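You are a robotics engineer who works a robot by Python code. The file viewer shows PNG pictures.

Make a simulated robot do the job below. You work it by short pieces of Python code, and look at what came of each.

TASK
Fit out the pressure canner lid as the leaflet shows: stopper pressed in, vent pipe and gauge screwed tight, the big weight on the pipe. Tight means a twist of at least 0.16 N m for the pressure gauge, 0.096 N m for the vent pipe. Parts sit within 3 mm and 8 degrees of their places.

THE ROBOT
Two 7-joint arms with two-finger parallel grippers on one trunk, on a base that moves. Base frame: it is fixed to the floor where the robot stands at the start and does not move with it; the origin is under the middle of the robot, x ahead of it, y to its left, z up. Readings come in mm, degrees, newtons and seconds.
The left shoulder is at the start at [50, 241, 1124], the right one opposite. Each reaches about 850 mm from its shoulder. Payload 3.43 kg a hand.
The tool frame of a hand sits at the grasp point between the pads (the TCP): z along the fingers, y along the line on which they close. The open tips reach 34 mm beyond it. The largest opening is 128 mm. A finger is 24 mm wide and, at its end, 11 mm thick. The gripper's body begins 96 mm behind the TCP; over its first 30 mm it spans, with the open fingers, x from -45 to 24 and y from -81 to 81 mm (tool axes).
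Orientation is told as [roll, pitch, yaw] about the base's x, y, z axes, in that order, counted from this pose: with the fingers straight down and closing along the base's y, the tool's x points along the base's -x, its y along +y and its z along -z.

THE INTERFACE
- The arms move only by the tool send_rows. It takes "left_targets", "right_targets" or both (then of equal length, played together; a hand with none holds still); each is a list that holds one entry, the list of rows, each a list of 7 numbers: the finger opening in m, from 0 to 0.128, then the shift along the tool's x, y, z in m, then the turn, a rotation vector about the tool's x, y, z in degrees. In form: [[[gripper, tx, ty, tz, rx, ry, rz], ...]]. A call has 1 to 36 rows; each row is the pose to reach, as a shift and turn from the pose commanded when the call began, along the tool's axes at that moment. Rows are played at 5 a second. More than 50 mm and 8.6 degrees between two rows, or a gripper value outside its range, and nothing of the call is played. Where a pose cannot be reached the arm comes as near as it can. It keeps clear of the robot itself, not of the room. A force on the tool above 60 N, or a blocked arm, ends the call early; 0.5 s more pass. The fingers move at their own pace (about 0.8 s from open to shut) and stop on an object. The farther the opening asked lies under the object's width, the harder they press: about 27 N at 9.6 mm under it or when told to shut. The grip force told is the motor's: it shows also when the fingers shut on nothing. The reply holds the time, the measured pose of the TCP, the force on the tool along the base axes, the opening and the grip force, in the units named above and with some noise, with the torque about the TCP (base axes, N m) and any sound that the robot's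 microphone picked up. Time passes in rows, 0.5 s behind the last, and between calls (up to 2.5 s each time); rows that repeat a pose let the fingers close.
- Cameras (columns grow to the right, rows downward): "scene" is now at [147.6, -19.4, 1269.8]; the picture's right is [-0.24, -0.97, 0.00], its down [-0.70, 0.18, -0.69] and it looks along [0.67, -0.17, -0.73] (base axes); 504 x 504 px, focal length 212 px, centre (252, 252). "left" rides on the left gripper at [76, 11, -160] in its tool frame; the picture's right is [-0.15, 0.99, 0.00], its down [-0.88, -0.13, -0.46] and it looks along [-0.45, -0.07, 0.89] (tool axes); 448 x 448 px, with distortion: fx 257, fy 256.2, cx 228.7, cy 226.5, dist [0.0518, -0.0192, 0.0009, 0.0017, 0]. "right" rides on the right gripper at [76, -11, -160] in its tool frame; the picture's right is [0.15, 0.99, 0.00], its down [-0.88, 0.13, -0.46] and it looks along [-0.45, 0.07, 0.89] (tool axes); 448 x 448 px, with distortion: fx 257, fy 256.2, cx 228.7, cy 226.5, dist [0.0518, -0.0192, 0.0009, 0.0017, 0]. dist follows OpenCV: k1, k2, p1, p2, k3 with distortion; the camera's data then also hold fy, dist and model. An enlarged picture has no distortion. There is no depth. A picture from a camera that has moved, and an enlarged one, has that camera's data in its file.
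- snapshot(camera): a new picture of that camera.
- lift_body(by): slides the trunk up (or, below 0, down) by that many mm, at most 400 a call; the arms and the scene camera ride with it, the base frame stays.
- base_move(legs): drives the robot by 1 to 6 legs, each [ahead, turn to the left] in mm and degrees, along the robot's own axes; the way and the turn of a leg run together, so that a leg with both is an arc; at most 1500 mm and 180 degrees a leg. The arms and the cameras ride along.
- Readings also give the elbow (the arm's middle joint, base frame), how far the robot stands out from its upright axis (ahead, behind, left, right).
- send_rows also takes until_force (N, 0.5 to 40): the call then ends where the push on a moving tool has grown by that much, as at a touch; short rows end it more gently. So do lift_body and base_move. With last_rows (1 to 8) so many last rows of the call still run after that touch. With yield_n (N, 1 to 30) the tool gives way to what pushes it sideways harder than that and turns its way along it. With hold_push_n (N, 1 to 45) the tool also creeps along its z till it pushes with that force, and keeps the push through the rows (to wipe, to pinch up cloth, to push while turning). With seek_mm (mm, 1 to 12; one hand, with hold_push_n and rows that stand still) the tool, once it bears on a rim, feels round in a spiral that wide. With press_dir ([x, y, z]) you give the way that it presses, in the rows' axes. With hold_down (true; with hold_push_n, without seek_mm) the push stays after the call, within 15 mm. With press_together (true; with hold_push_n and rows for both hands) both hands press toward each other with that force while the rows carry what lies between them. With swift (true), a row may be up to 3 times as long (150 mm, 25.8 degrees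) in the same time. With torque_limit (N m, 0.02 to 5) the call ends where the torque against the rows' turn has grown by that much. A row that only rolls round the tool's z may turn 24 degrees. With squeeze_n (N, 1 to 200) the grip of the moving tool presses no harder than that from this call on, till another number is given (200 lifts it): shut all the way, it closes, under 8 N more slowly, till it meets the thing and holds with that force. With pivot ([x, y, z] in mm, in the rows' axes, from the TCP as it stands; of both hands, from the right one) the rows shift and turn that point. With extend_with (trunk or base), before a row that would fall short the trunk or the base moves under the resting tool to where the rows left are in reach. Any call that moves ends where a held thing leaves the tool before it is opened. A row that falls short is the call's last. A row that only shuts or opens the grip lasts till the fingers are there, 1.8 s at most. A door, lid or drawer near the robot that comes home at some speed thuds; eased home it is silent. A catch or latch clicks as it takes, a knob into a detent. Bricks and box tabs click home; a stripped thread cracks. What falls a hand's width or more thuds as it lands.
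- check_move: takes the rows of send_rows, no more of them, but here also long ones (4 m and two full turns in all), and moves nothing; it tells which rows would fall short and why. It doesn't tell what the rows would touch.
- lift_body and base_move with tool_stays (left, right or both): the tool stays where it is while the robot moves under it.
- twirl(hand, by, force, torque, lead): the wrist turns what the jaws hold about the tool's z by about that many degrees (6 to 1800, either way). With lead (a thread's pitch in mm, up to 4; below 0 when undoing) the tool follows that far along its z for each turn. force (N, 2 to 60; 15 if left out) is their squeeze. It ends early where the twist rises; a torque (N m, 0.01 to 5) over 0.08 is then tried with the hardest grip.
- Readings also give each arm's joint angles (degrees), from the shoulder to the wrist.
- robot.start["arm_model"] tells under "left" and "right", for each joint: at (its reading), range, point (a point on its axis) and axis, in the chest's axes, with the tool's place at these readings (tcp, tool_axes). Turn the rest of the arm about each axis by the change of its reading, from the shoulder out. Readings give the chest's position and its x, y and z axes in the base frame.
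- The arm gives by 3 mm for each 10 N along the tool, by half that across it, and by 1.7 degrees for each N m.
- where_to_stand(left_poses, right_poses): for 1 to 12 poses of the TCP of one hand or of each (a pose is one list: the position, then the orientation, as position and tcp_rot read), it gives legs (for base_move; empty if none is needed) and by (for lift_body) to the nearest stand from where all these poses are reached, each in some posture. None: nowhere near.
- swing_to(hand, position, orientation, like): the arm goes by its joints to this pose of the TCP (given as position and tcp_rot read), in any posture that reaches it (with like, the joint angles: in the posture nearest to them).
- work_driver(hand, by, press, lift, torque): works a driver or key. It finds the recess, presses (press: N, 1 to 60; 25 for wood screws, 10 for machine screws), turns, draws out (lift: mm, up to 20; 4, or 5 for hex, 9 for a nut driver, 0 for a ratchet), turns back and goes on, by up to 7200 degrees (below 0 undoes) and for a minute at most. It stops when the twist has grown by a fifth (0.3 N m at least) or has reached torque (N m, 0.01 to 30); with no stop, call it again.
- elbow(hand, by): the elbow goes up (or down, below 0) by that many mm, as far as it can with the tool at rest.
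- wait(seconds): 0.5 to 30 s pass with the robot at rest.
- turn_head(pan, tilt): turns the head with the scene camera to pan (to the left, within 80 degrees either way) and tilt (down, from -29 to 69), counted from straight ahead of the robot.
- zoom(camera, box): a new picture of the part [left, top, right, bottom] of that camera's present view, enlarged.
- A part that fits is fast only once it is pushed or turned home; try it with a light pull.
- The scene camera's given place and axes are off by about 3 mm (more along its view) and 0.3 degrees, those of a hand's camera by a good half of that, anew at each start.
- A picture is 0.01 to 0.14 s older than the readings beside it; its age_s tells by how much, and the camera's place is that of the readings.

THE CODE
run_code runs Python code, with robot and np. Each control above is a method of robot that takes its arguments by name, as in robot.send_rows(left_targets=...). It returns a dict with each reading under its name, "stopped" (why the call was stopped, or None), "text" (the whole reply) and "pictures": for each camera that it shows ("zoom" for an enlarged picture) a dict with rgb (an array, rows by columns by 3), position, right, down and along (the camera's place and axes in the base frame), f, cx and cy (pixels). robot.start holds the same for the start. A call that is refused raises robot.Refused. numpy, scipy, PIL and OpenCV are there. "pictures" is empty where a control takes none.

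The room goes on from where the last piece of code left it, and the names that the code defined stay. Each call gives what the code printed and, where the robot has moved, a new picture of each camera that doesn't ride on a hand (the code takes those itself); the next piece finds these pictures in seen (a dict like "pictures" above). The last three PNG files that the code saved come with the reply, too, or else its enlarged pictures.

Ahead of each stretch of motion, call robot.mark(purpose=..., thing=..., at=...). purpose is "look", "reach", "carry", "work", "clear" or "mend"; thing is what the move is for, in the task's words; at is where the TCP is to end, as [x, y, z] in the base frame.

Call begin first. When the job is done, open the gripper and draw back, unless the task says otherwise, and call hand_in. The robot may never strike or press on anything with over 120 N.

Request:
begin()

```text
The code runs in /workdir/runs/start0.
time_s: 0.0
left_position: [426.4, 114.9, 1138.3]
left_tcp_rot: [0.0, -0.2, 0.0]
left_force: [0.4, -0.9, 0.1]
left_torque: [-0.01, 0.0, 0.0]
left_finger_gap: 128.1
left_grip_force: 0.0
left_joint angles: [116.5, 26.5, -79.8, 87.4, -65.7, 111.8, -112.2]
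left_elbow: [304.8, 361.0, 1257.5]
right_position: [318.9, -192.3, 1134.8]
right_tcp_rot: [0.0, 0.1, 0.0]
right_force: [0.0, -0.9, 0.3]
right_torque: [0.02, -0.01, -0.01]
right_finger_gap: 128.1
right_grip_force: 0.1
right_joint angles: [116.5, 45.8, -70.7, 113.4, -54.7, 115.2, -101.0]
right_elbow: [254.0, -451.2, 1233.8]
trunk travel left (down, up): [-296.0, 105.0]
robot x, y, heading: [2.5, 1.9, -0.3]
stands out: [470.0, 280.0, 428.0, 517.0]
chest position: [-0.2, 0.7, 1124.3]
chest axes: [[1.0, 0.0, 0.0], [0.0, 1.0, 0.0], [0.0, 0.0, 1.0]]
head pan, tilt: [-14.0, 46.6]
at 0 s; pictures: scene
```

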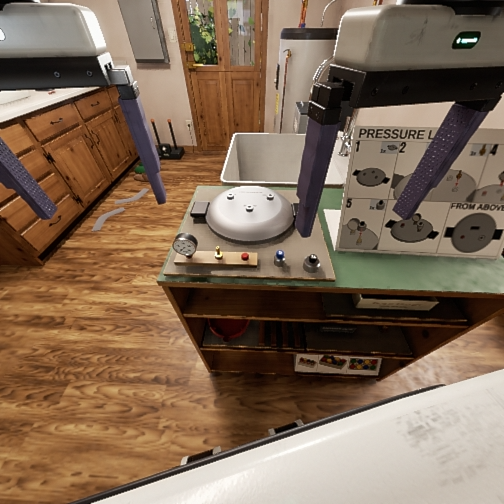

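```python
from PIL import Image
print(robot.start.keys())
for k,v in robot.start.items():
    if k not in('pictures','text'): print(k,v)
def save(p,name):
    Image.fromarray(p['rgb'].astype(np.uint8)).save(name)
def info(p): print({k:v for k,v in p.items() if k!='rgb'}, p['rgb'].shape)
r=robot.zoom(camera='scene',box=[330,105,504,279]); z1=r['pictures']['zoom']; save(z1,'a.png'); info(z1)
r=robot.zoom(camera='scene',box=[160,140,340,320]); z2=r['pictures']['zoom']; save(z2,'b.png'); info(z2)
r=robot.snapshot(camera='right'); z3=r['pictures']['right']; save(z3,'c.png'); info(z3)
```

```text
dict_keys(['stopped', 'text', 'time_s', 'left_position', 'left_tcp_rot', 'left_force', 'left_torque', 'left_finger_gap', 'left_grip_force', 'left_joint angles', 'left_elbow', 'right_position', 'right_tcp_rot', 'right_force', 'right_torque', 'right_finger_gap', 'right_grip_force', 'right_joint angles', 'right_elbow', 'trunk travel left (down, up)', 'robot x, y, heading', 'stands out', 'chest position', 'chest axes', 'head pan, tilt', 'pictures', 'arm_model'])
stopped None
time_s 0.0
left_position [426.4, 114.9, 1138.3]
left_tcp_rot [0.0, -0.2, 0.0]
left_force [0.4, -0.9, 0.1]
left_torque [-0.01, 0.0, 0.0]
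left_finger_gap 128.1
left_grip_force 0.0
left_joint angles [116.5, 26.5, -79.8, 87.4, -65.7, 111.8, -112.2]
left_elbow [304.8, 361.0, 1257.5]
right_position [318.9, -192.3, 1134.8]
right_tcp_rot [0.0, 0.1, 0.0]
right_force [0.0, -0.9, 0.3]
right_torque [0.02, -0.01, -0.01]
right_finger_gap 128.1
right_grip_force 0.1
right_joint angles [116.5, 45.8, -70.7, 113.4, -54.7, 115.2, -101.0]
right_elbow [254.0, -451.2, 1233.8]
trunk travel left (down, up) [-296.0, 105.0]
robot x, y, heading [2.5, 1.9, -0.3]
stands out [470.0, 280.0, 428.0, 517.0]
chest position [-0.2, 0.7, 1124.3]
chest axes [[1.0, 0.0, 0.0], [0.0, 1.0, 0.0], [0.0, 0.0, 1.0]]
head pan, tilt [-14.0, 46.6]
arm_model {'left': {'at': [116.52, 26.52, -79.84, 87.4, -65.68, 111.79, -112.19], 'range': [[-66.0, 170.0], [-23.0, 147.0], [-147.0, 147.0], [2.0, 144.0], [-164.0, 164.0], [-115.0, 115.0], [-172.0, 172.0]], 'point': [[50.0, 176.8, 0.0], [50.0, 241.2, 0.0], [124.5, 282.7, 37.2], [304.5, 361.9, 130.9], [353.9, 289.1, 174.3], [425.4, 113.8, 250.1], [425.4, 113.8, 195.1]], 'axis': [[0.0, -1.0, 0.0], [-0.4465, 0.0, 0.8948], [-0.8007, -0.4464, -0.3995], [0.5099, -0.1578, -0.8456], [-0.3505, 0.8596, -0.3718], [0.9259, 0.3778, 0.0008], [-0.001, 0.0004, 1.0]], 'slides': [False, False, False, False, False, False, False], 'tcp': [425.6, 113.7, 14.1], 'tool_axes': [[-1.0, -0.0002, -0.001], [-0.0002, 1.0, -0.0004], [0.001, -0.0004, -1.0]]}, 'right': {'at': [116.52, 45.81, -70.72, 113.37, -54.72, 115.16, -101.04], 'range': [[-66.0, 170.0], [-23.0, 147.0], [-147.0, 147.0], [2.0, 144.0], [-164.0, 164.0], [-115.0, 115.0], [-172.0, 172.0]], 'point': [[50.0, -176.7, 0.0], [50.0, -241.1, 0.0], [108.0, -307.8, 28.9], [252.5, -450.3, 108.4], [284.2, -373.0, 159.7], [319.6, -191.7, 246.5], [319.6, -191.7, 191.5]], 'axis': [[0.0, -1.0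, 0.0], [0.4465, 0.0, -0.8948], [0.6236, -0.7171, 0.3112], [-0.6333, -0.2301, 0.7389], [0.1733, 0.8884, 0.4252], [-0.9815, 0.1914, 0.0], [0.0, 0.0, -1.0]], 'slides': [False, False, False, False, False, False, False], 'tcp': [319.5, -191.7, 10.5], 'tool_axes': [[-1.0, -0.0001, 0.0], [-0.0001, 1.0, 0.0], [0.0, 0.0, -1.0]]}}
{'position': array([ 147.6,  -19.4, 1269.8]), 'right': array([-0.2425, -0.9701,  0.    ]), 'down': array([-0.7049,  0.1762, -0.6871]), 'along': array([ 0.6666, -0.1666, -0.7266]), 'f': 613.3, 'cx': -225.9, 'cy': 425.8, 'age_s': 0.121} (504, 504, 3)
{'position': array([ 147.6,  -19.4, 1269.8]), 'right': array([-0.2425, -0.9701,  0.    ]), 'down': array([-0.7049,  0.1762, -0.6871]), 'along': array([ 0.6666, -0.1666, -0.7266]), 'f': 592.9, 'cx': 257.6, 'cy': 313.6, 'age_s': 0.121} (504, 504, 3)
{'position': array([ 243.7, -203.5, 1295.3]), 'right': array([-1.477e-01,  9.890e-01,  4.000e-04]), 'down': array([0.8803, 0.1313, 0.4558]), 'along': array([ 0.4508,  0.0677, -0.89  ]), 'f': 257.0, 'cx': 228.7, 'cy': 226.5, 'fy': 256.2, 'dist': array([ 0.0518, -0.0192,  0.0009,  0.0017,  0.    ]), 'model': 'radial', 'age_s': 0.126} (448, 448, 3)
at 0 s; pictures: a.png, b.png, c.png
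```

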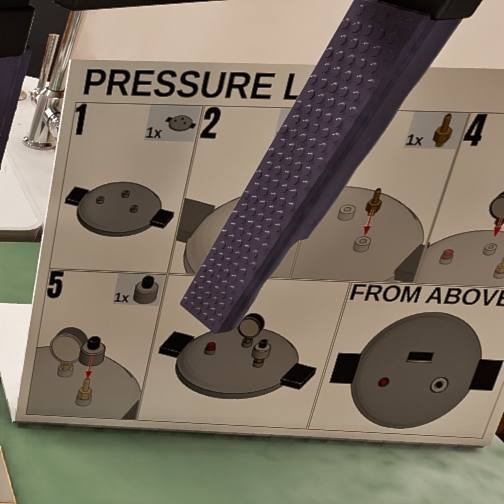

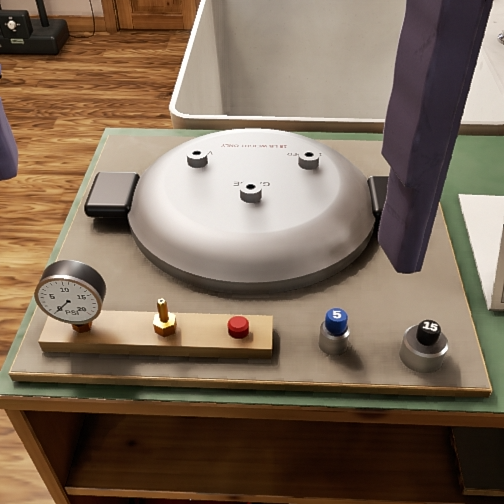

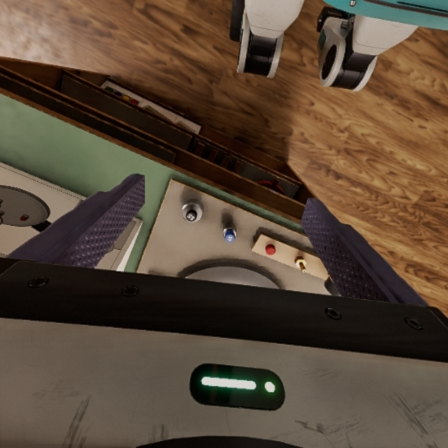

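```python
r=robot.zoom(camera='scene',box=[210,170,294,254]); zl=r['pictures']['zoom']; Image.fromarray(zl['rgb']).resize((1008,1008),Image.BICUBIC).save('a.png'); info(zl)
r=robot.zoom(camera='scene',box=[166,215,266,315]); zp=r['pictures']['zoom']; Image.fromarray(zp['rgb']).resize((1008,1008),Image.BICUBIC).save('b.png'); info(zp)
r=robot.snapshot(camera='left'); z4=r['pictures']['left']; Image.fromarray(z4['rgb']).resize((896,896),Image.BICUBIC).save('c.png'); info(z4)
```

```text
{'position': array([ 147.6,  -19.4, 1269.8]), 'right': array([-0.2425, -0.9701,  0.    ]), 'down': array([-0.7049,  0.1762, -0.6871]), 'along': array([ 0.6666, -0.1666, -0.7266]), 'f': 1270.4, 'cx': 252.0, 'cy': 492.0, 'age_s': 0.121} (504, 504, 3)
{'position': array([ 147.6,  -19.4, 1269.8]), 'right': array([-0.2425, -0.9701,  0.    ]), 'down': array([-0.7049,  0.1762, -0.6871]), 'along': array([ 0.6666, -0.1666, -0.7266]), 'f': 1067.2, 'cx': 433.4, 'cy': 186.5, 'age_s': 0.121} (504, 504, 3)
{'position': array([ 348.8,  124.5, 1296.7]), 'right': array([ 1.445e-01,  9.894e-01, -8.000e-04]), 'down': array([ 0.8804, -0.1283,  0.4567]), 'along': array([ 0.4517, -0.0667, -0.8896]), 'f': 257.0, 'cx': 228.7, 'cy': 226.5, 'fy': 256.2, 'dist': array([ 0.0518, -0.0192,  0.0009,  0.0017,  0.    ]), 'model': 'radial', 'age_s': 0.11} (448, 448, 3)
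at 0 s; pictures: a.png, b.png, c.png
```

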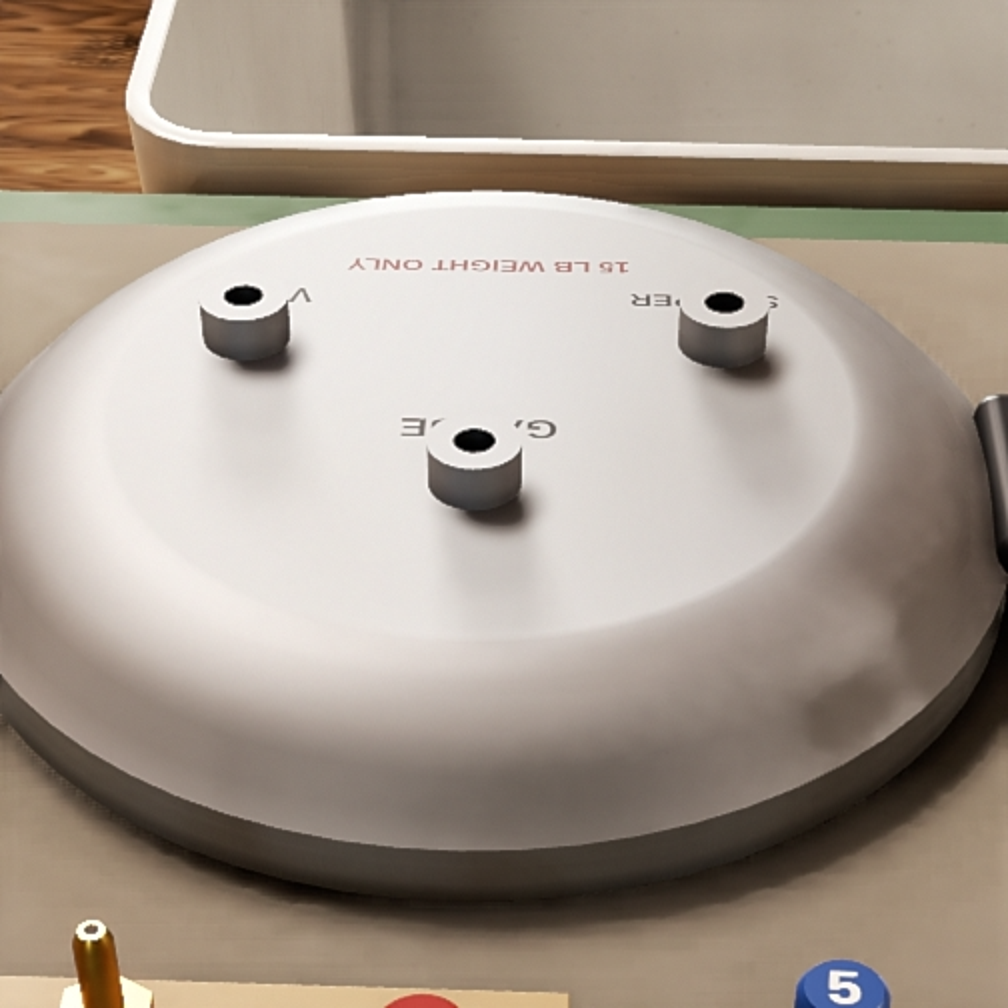

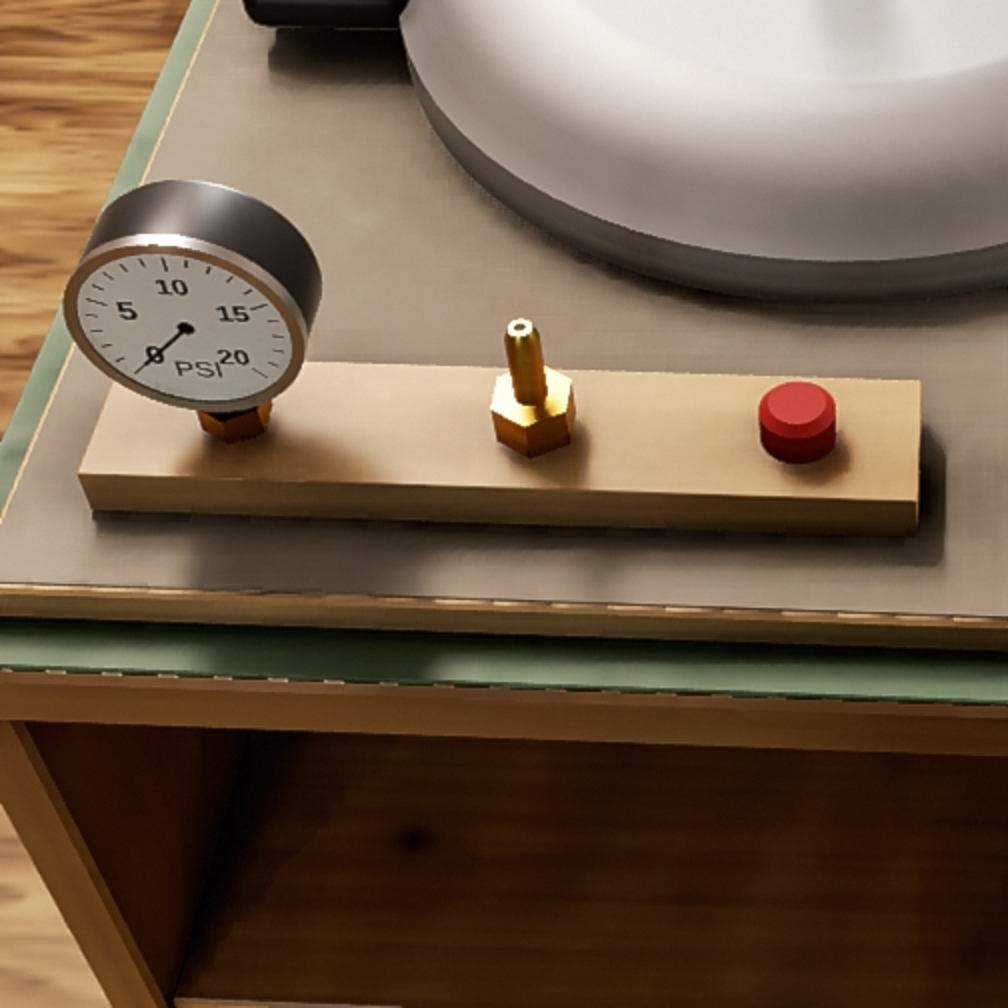

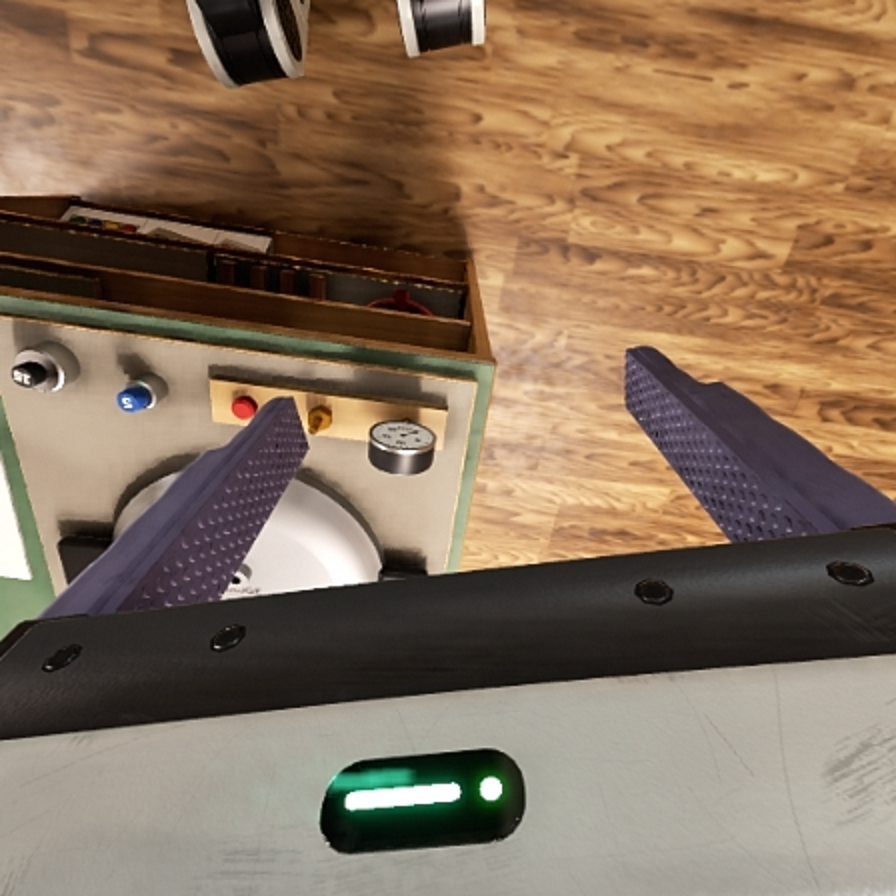

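```python
def zoom(cam,box,name=None,size=1008):
    r=robot.zoom(camera=cam,box=list(map(int,box))); p=r['pictures']['zoom']
    if name: Image.fromarray(p['rgb']).resize((size,int(size*p['rgb'].shape[0]/p['rgb'].shape[1])),Image.BICUBIC).save(name)
    return p
p=zoom('scene',[420,175,504,259],'a.png')
p=zoom('scene',[420,130,504,214],'b.png')
p=zoom('scene',[336,170,446,280],'c.png')
```

```text
at 0 s; pictures: a.png, b.png, c.png
```

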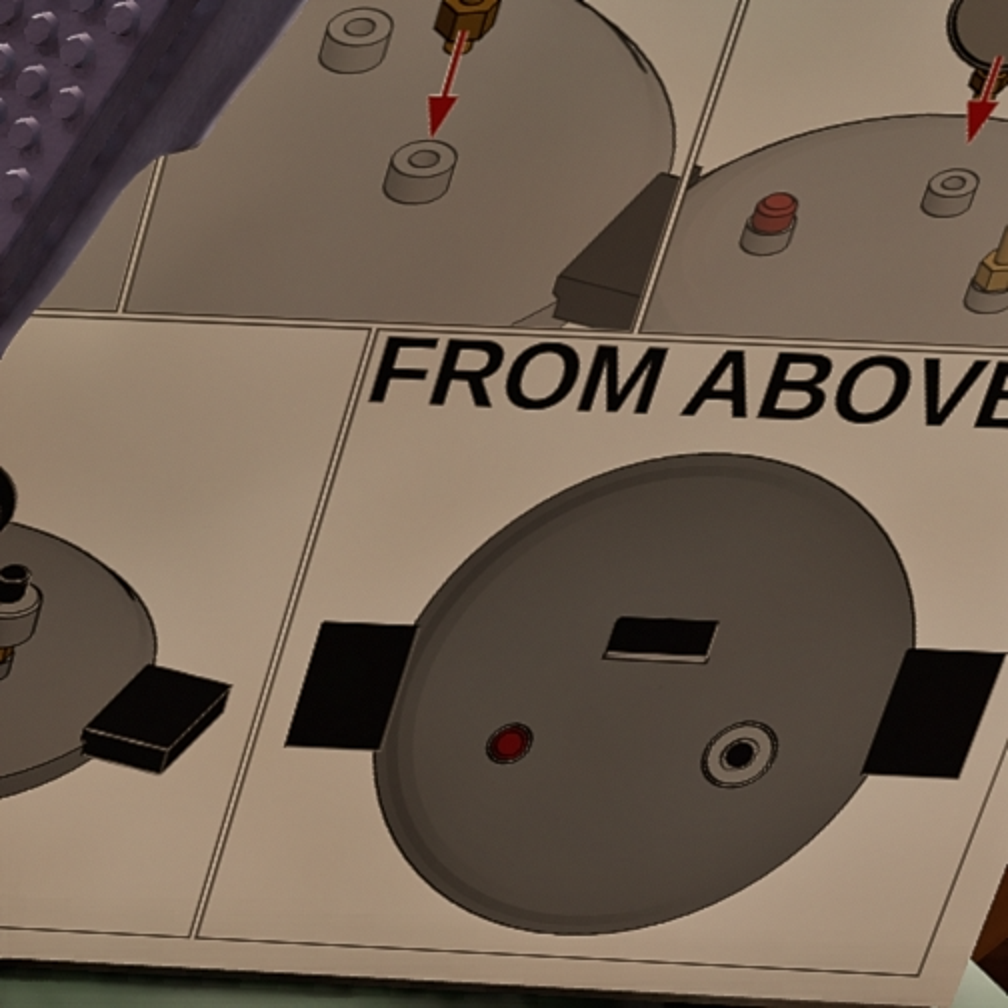

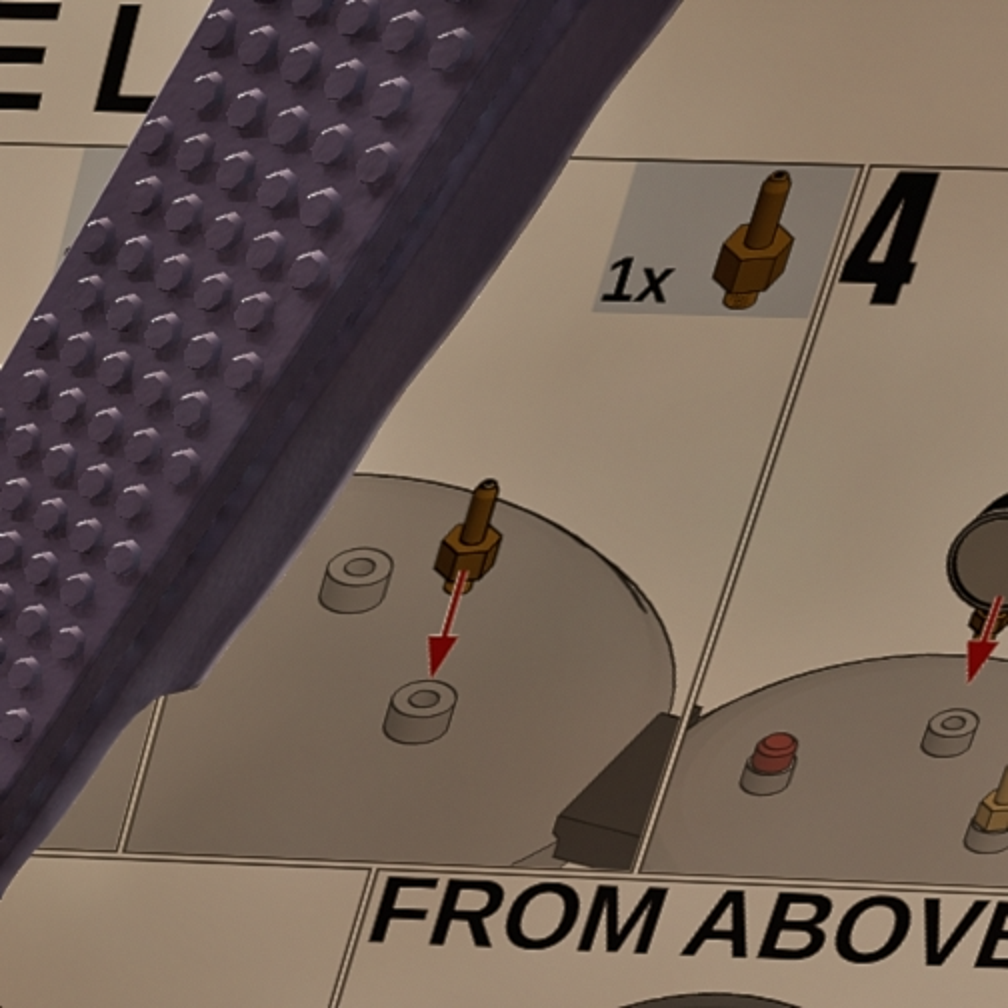

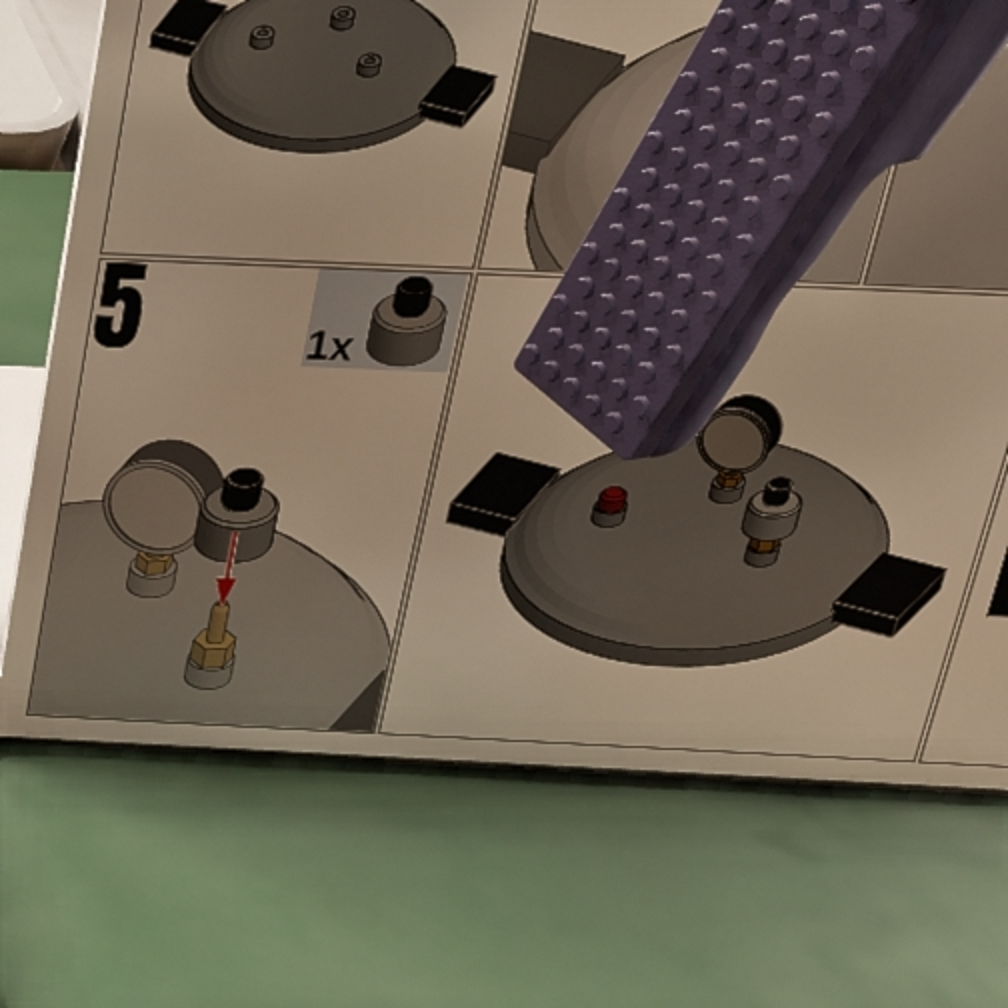

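```python
pl1=zoom('left',[100,165,230,295],'a.png'); info(pl1)
pr1=zoom('right',[245,215,335,305],'b.png'); info(pr1)
pr2=zoom('right',[165,175,255,265],'c.png'); info(pr2)
```

```text
{'position': array([ 348.8,  124.5, 1296.7]), 'right': array([ 1.445e-01,  9.894e-01, -8.000e-04]), 'down': array([ 0.8804, -0.1283,  0.4567]), 'along': array([ 0.4517, -0.0667, -0.8896]), 'f': 886.2, 'cx': 441.6, 'cy': 212.1, 'age_s': 0.11} (448, 448, 3)
{'position': array([ 243.7, -203.5, 1295.3]), 'right': array([-1.477e-01,  9.890e-01,  4.000e-04]), 'down': array([0.8803, 0.1313, 0.4558]), 'along': array([ 0.4508,  0.0677, -0.89  ]), 'f': 1282.2, 'cx': -78.8, 'cy': 57.4, 'age_s': 0.126} (448, 448, 3)
{'position': array([ 243.7, -203.5, 1295.3]), 'right': array([-1.477e-01,  9.890e-01,  4.000e-04]), 'down': array([0.8803, 0.1313, 0.4558]), 'along': array([ 0.4508,  0.0677, -0.89  ]), 'f': 1277.6, 'cx': 316.7, 'cy': 256.4, 'age_s': 0.126} (448, 448, 3)
at 0 s; pictures: a.png, b.png, c.png
```

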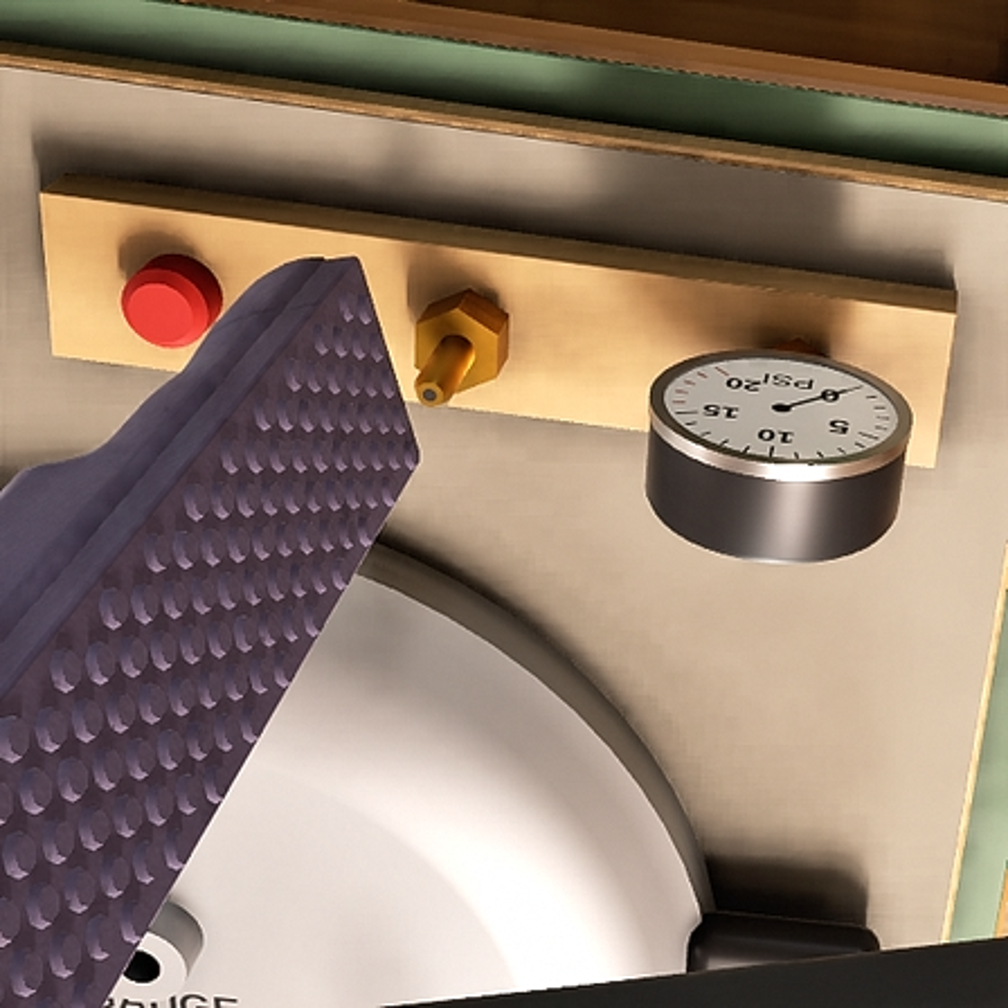

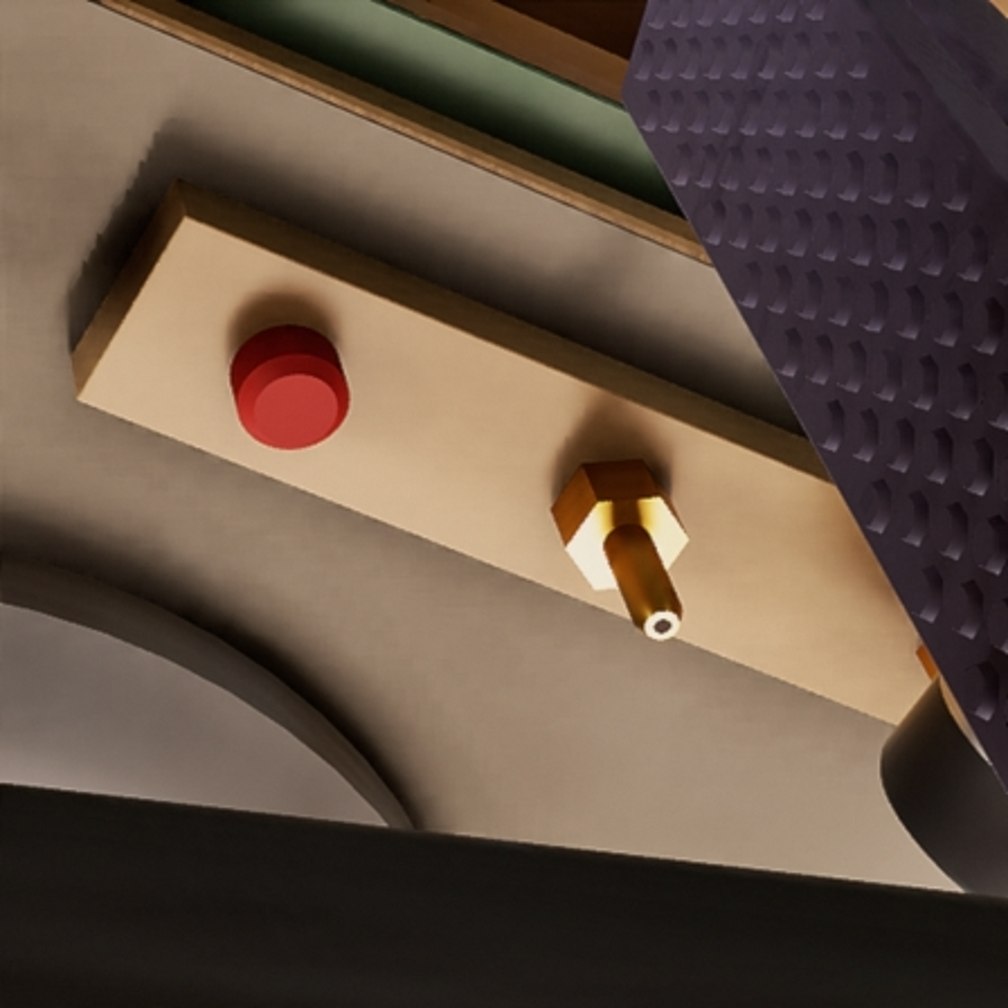

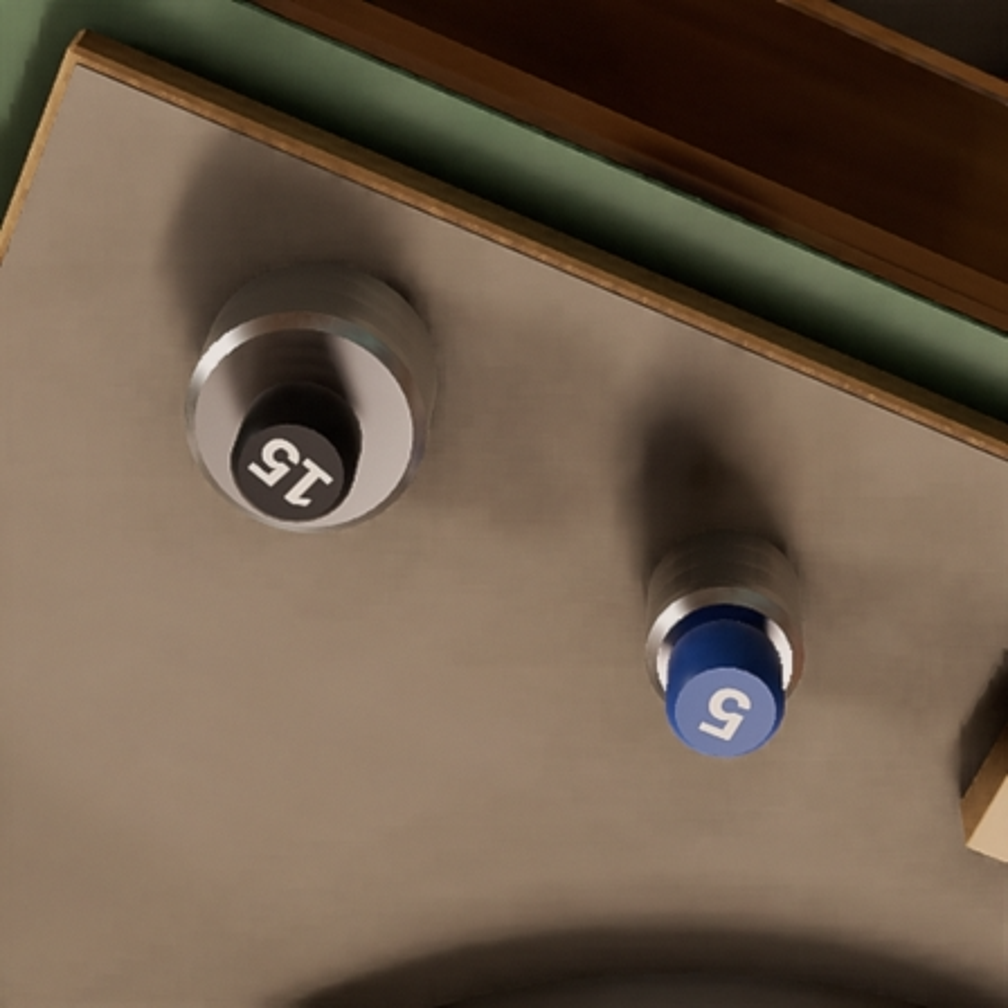

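```python
def ray(p,u,v,size=1008):
    s=p['rgb'].shape[1]/size
    u*=s; v*=s
    d=p['along']+p['right']*(u-p['cx'])/p['f']+p['down']*(v-p['cy'])/p.get('fy',p['f'])
    return np.array(p['position'],float), d/np.linalg.norm(d)
def tri(*rays):
    A=np.zeros((3,3)); b=np.zeros(3)
    for o,d in rays:
        M=np.eye(3)-np.outer(d,d); A+=M; b+=M@o
    x=np.linalg.solve(A,b)
    res=[np.linalg.norm((np.eye(3)-np.outer(d,d))@(x-o)) for o,d in rays]
    return np.round(x,1),np.round(res,1)
def onz(r,z):
    o,d=r; return np.round(o+d*(z-o[2])/d[2],1)
def proj(p,X,size=1008):
    d=np.array(X,float)-p['position']; s=size/p['rgb'].shape[1]
    return np.array([(p['cx']+p['f']*(d@p['right'])/(d@p['along']))*s,(p['cy']+p.get('fy',p['f'])*(d@p['down'])/(d@p['along']))*s])
print('pipe tip',tri(ray(zp,519,327),ray(pl1,429,394),ray(pr1,662,625)))
print('stopper top',tri(ray(zp,798,403),ray(pl1,163,309),ray(pr1,296,408)))
print('rack c1 near right',tri(ray(zp,919,500),ray(pl1,41,193),ray(pr1,186,217)))
print('rack c2 far right',tri(ray(zp,920,380),ray(pl1,53,355),ray(pr1,78,399)))
print('rack c3 near left',tri(ray(zp,79,474),ray(pl1,956,313)))
print('rack bottom near right',tri(ray(zp,916,535),ray(pl1,64,174),ray(pr1,178,180)))
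print('gauge centre',tri(ray(zp,186,328),ray(pl1,782,408)))
print('gauge boss',tri(ray(zl,474,440),ray(pl1,141,966)))
print('w15',tri(ray(z2,431,326,504),ray(pr2,290,472)))
print('w5',tri(ray(z2,337,315,504),ray(pr2,726,712)))
```

```text
pipe tip (array([509.9, -23.6, 909.4]), array([2.8, 2.7, 0.3]))
stopper top (array([491.3, -86. , 885.8]), array([3.2, 3.3, 0.1]))
rack c1 near right (array([ 464.3, -109.3,  874.1]), array([3.1, 3. , 0.2]))
rack c2 far right (array([ 502.2, -120.3,  874.4]), array([2.7, 2.7, 0.1]))
rack c3 near left (array([523. ,  87.5, 872.9]), array([3.3, 3.3]))
rack bottom near right (array([ 464.1, -109.2,  861.3]), array([2.7, 2.7, 0.1]))
gauge centre (array([521. ,  51.7, 916.9]), array([3., 3.]))
gauge boss (array([ 650.9, -136.3,  912. ]), array([2.5, 2.5]))
w15 (array([ 433. , -238.9,  905.7]), array([0.1, 0.1]))
w5 (array([ 465.1, -168.1,  904.1]), array([0.1, 0.1]))
at 0 s; pictures: none, as the robot has not moved
```

```python
for z in (905,912,918):
    print(z,'vent',onz(ray(zl,243,295),z),'stop',onz(ray(zl,723,302),z),'gauge',onz(ray(zl,474,440),z))
s0=robot.start['pictures']['scene']
print('edge',onz(ray(zp,0,672),850),onz(ray(zp,1008,706),850))
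print('foot',onz(ray(s0,213,372,504),0),onz(ray(s0,380,379,504),0))
print('wheels',onz(ray(z3,258,76,448),60),onz(ray(z3,345,88,448),60), onz(ray(z4,260,85,896),60), onz(ray(z4,445,48,896),60))
R=[[491,-86,910,0,0,-16],[690,-222,945,0,0,-16],[690,-222,990,0,0,-16],[433,-239,920,0,0,-16],[727,-90,1010,0,0,0]]
L=[[510,-24,910,0,0,-16],[727,-90,945,0,0,-16],[727,-90,990,0,0,-16],[530,48,930,0,0,-106],[651,-136,970,0,0,-106]]
for kw in (dict(left_poses=L,right_poses=R),dict(right_poses=R),dict(left_poses=L),dict(right_poses=R+L),dict(left_poses=R+L)):
    r=robot.where_to_stand(**kw); print(list(kw), r['text'])
p=zoom('right',[180,0,448,268],'a.png')
```

```text
905 vent [743.6 -96.9 905. ] stop [ 709.4 -219.6  905. ] gauge [ 664.1 -140.8  905. ]
912 vent [732.1 -95.4 912. ] stop [ 698.6 -215.7  912. ] gauge [ 654.1 -138.5  912. ]
918 vent [722.3 -94.1 918. ] stop [ 689.4 -212.4  918. ] gauge [ 645.6 -136.5  918. ]
edge [487.5 109.2 850. ] [ 419.8 -121.8  850. ]
foot [502.2 108.    0. ] [ 255.9 -741.3    0. ]
wheels [155.  -93.3  60. ] [143.8 279.5  60. ] [ 108.9 -235.7   60. ] [103.9 135.2  60. ]
['left_poses', 'right_poses'] legs: None
by: None
['right_poses'] legs: [[0.0, 45.0], [212.1, 0.0], [0.0, -30.0]]
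by: 0.0
['left_poses'] legs: [[150.0, 0.0], [0.0, -30.0]]
by: 100.0
['right_poses'] legs: [[0.0, 45.0], [212.1, 0.0], [0.0, -30.0]]
by: 0.0
['left_poses'] legs: [[75.0, 0.0], [0.0, -60.0]]
by: 0.0
at 0 s; pictures: scene, a.png
```

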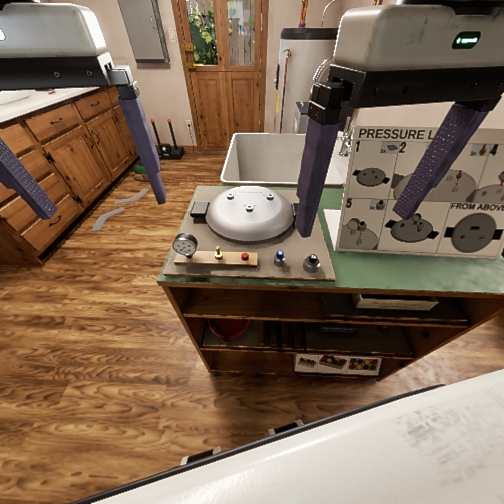

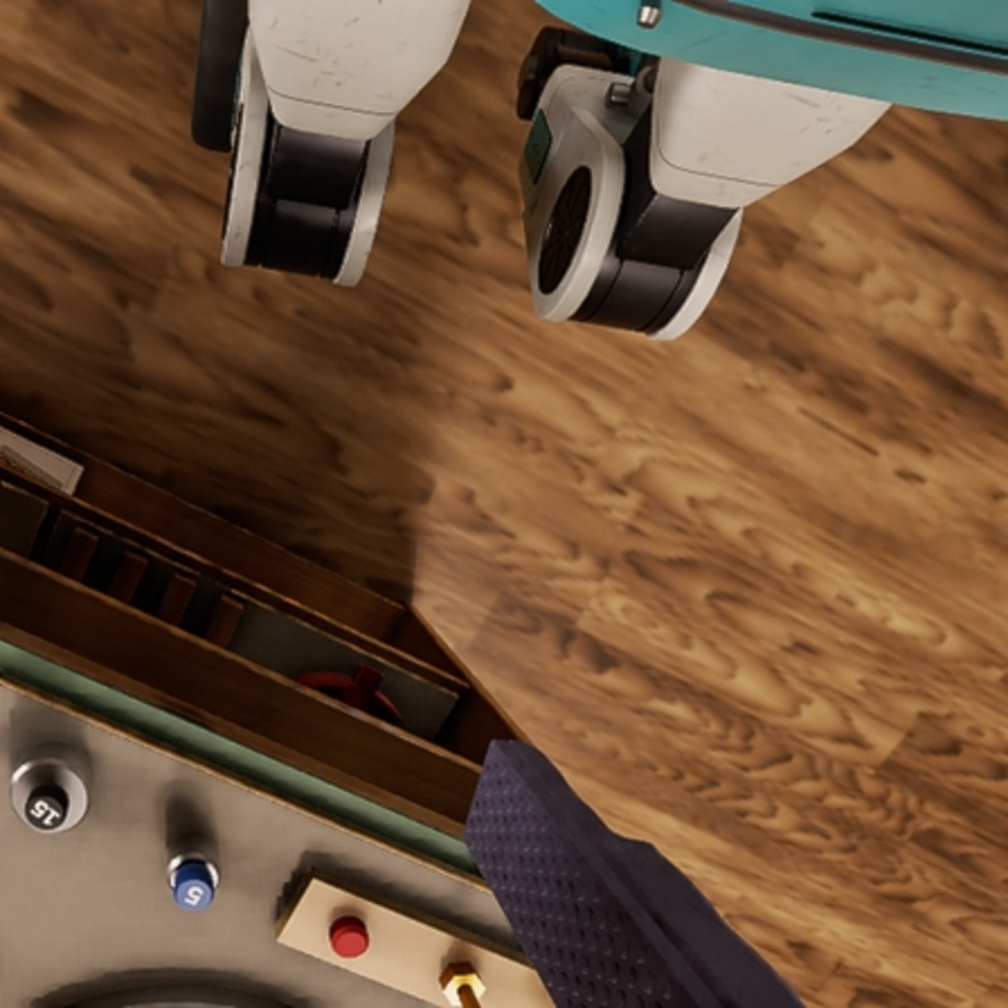

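```python
from scipy.spatial.transform import Rotation as Rot
from scipy.optimize import least_squares
print('knees',tri(ray(z3,258,75,448),ray(z4,262,82,896)),tri(ray(z3,342,88,448),ray(z4,445,48,896)))
AM=robot.start['arm_model']
R0=np.diag([-1.,1,-1])
def Rof(rpy): return Rot.from_euler('xyz',rpy,degrees=True).as_matrix()@R0
def fk(h,q):
    m=AM[h]; Rm=np.eye(3); t=np.zeros(3); pts=[]
    for i in range(7):
        a=np.array(m['axis'][i]); p=np.array(m['point'][i])
        pts.append(Rm@p+t)
        Ri=Rot.from_rotvec(a/np.linalg.norm(a)*np.radians(q[i]-m['at'][i])).as_matrix()
        t=t+Rm@(p-Ri@p); Rm=Rm@Ri
    return Rm@np.array(m['tcp'])+t, Rm@np.array(m['tool_axes']).T, pts
def ik(h,P,Rt,q0=None):
    m=AM[h]; rg=np.array(m['range']); q0=np.array(m['at'] if q0 is None else q0,float)
    q0=np.clip(q0,rg[:,0]+1.01,rg[:,1]-1.01)
    def f(q):
        p,Rm,_=fk(h,q)
        return np.r_[p-P,Rot.from_matrix(Rm@Rt.T).as_rotvec()*300,(q-q0)*0.01]
    s=least_squares(f,q0,bounds=(rg[:,0]+1,rg[:,1]-1))
    return np.round(s.x),round(np.linalg.norm(s.fun[:6]),1)
def evalstand(bx,by,th,dz=0):
    Rb=Rot.from_euler('z',th,degrees=True).as_matrix(); c=np.array([bx,by,1124.3+dz])
    print('stand',bx,by,th,dz)
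    for h,nm,P,yaw in [('right','stop pick',[491,-86,910],-16),('right','stop put',[697,-215,950],-16),('right','w pick',[433,-239,920],-16),('right','w up',[433,-239,1030],-16),('right','w put',[730,-95,1020],0),
                   ('left','v pick',[510,-24,910],-16),('left','v put',[730,-95,950],-16),('left','g pick',[530,48,935],-106),('left','g put',[652,-137,975],-106),('left','w pick',[433,-239,920],-50),('left','w put',[730,-95,1020],-30)]:
        print('  ',h,nm,*ik(h,Rb.T@(np.array(P)-c),Rb.T@Rof([0,0,yaw])))
evalstand(185,-35,-12)
evalstand(180,-50,-16.6)
```

```text
knees (array([ 177.7, -126. ,  424.5]), array([1., 1.])) (array([173.8, 132.2, 413.8]), array([0.1, 0.1]))
stand 185 -35 -12 0
   right stop pick [ 95.  11. -90. 114. -85.  89. -73.] 0.0
   right stop put [  98.   15.  -91.   71.  -83.   93. -121.] 0.0
   right w pick [ 94.  46. -86. 138. -83.  92. -83.] 0.0
   right w up [109.  44. -77. 131. -62. 100. -85.] 0.0
   right w put [ 105.  -12.  -91.   36.  -78.  100. -143.] 0.0
   left v pick [ 96.  30. -91. 126. -85.  89. -88.] 0.0
   left v put [  98.   12.  -92.   66.  -82.   93. -130.] 0.0
   left g pick [  76.   35.  -63.  136.  -87.  114. -171.] 44.6
   left g put [  98.   12.  -85.  102.  -90.   95. -171.] 110.1
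   left w pick [  99.  -14.  -91.   91.  -82.   87. -113.] 0.0
   left w put [ 104.   10.  -89.   61.  -79.  100. -146.] 0.0
stand 180 -50 -16.6 0
   right stop pick [ 96.   4. -91. 107. -84.  88. -77.] 0.0
   right stop put [  98.    5.  -92.   60.  -82.   93. -125.] 0.0
   right w pick [ 94.  36. -87. 133. -84.  92. -84.] 0.0
   right w up [108.  35. -78. 126. -64.  99. -86.] 0.0
   right w put [ 105.  -22.  -90.   26.  -79.   99. -148.] 12.7
   left v pick [ 96.  39. -91. 132. -85.  89. -87.] 0.0
   left v put [  98.   22.  -92.   74.  -83.   93. -127.] 0.0
   left g pick [  73.   43.  -60.  140.  -85.  114. -171.] 42.5
   left g put [  96.   19.  -82.  105.  -90.   99. -171.] 101.3
   left w pick [  98.   -6.  -91.   98.  -82.   87. -109.] 0.0
   left w put [ 104.   20.  -88.   70.  -80.  101. -143.] 0.0
at 0 s; pictures: none, as the robot has not moved
```

```python
bl=onz(ray(z1,15,423,504),850); br=onz(ray(z1,486,446,504),850); print(bl,br)
e=(br-bl)/np.linalg.norm(br-bl)
o,d=ray(z1,71,60,504); t=((bl-o)@e)/(d@e); tl=o+t*d; print('top left',tl,'top right',tl+br-bl)
evalstand(188,-22,-13)
```

```text
[ 481.  -337.6  850. ] [ 350.4 -740.4  850. ]
top left [ 624.77546029 -384.21637317 1113.90624727] top right [ 494.17546029 -787.01637317 1113.90624727]
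stand 188 -22 -13 0
   right stop pick [ 95.  13. -90. 116. -85.  89. -74.] 0.0
   right stop put [  98.   16.  -91.   71.  -83.   93. -122.] 0.0
   right w pick [ 94.  48. -86. 138. -83.  93. -86.] 0.0
   right w up [108.  46. -77. 131. -63. 101. -87.] 0.0
   right w put [ 105.  -11.  -91.   38.  -78.   99. -143.] 0.0
   left v pick [ 96.  28. -91. 125. -85.  89. -86.] 0.0
   left v put [  98.   11.  -92.   66.  -82.   93. -128.] 0.0
   left g pick [  75.   34.  -63.  135.  -87.  114. -171.] 37.0
   left g put [  98.   11.  -85.  100.  -90.   95. -171.] 106.3
   left w pick [  99.  -15.  -91.   89.  -81.   87. -113.] 0.0
   left w put [ 104.   10.  -89.   61.  -79.  100. -145.] 0.0
at 0 s; pictures: none, as the robot has not moved
```

```python
robot.mark(purpose='reach',thing='stopper',at=[491,-86,910])
r=robot.base_move(legs=[[190,-13]]); print(r['text'])
p=robot.snapshot(camera='scene')['pictures']['scene']; Image.fromarray(p['rgb']).resize((1008,1008),Image.BICUBIC).save('a.png'); info(p)
p=robot.snapshot(camera='left')['pictures']['left']; Image.fromarray(p['rgb']).resize((896,896),Image.BICUBIC).save('b.png')
p=robot.snapshot(camera='right')['pictures']['right']; Image.fromarray(p['rgb']).resize((896,896),Image.BICUBIC).save('c.png')
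last=r
```

```text
time_s: 5.9
left_position: [601.7, 15.9, 1137.9]
left_tcp_rot: [0.0, -0.1, -11.0]
left_force: [-0.3, 0.9, 0.3]
left_torque: [0.0, 0.01, -0.01]
left_finger_gap: 128.1
left_grip_force: 0.1
left_joint angles: [116.5, 26.5, -79.8, 87.4, -65.7, 111.8, -112.2]
left_elbow: [527.1, 279.6, 1256.6]
right_position: [439.1, -265.0, 1135.3]
right_tcp_rot: [0.0, 0.0, -11.0]
right_force: [-0.5, -0.7, -0.4]
right_torque: [0.0, 0.02, 0.01]
right_finger_gap: 128.1
right_grip_force: 0.2
right_joint angles: [116.5, 45.8, -70.7, 113.4, -54.7, 115.2, -101.0]
right_elbow: [323.3, -505.7, 1235.5]
trunk travel left (down, up): [-296.0, 105.0]
robot x, y, heading: [160.7, -16.0, -11.0]
stands out: [470.0, 280.0, 428.0, 517.0]
chest position: [162.1, -15.5, 1124.9]
chest axes: [[0.9815, -0.1916, 0.0], [0.1916, 0.9815, 0.0], [0.0, 0.0, 1.0]]
head pan, tilt: [-14.0, 46.6]
stops so far: 1
stopped in leg 1: the robot was blocked (the scanner: something stands in the base's way); the commanded pose is now the measured one
{'position': array([ 303. ,  -62.5, 1269.8]), 'right': array([-0.4239, -0.9057,  0.    ]), 'down': array([-0.6581,  0.308 , -0.6871]), 'along': array([ 0.6223, -0.2912, -0.7266]), 'f': 211.7, 'cx': 252.0, 'cy': 252.0, 'age_s': 0.105} (504, 504, 3)
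at 6 s; pictures: scene, a.png, b.png, c.png
```

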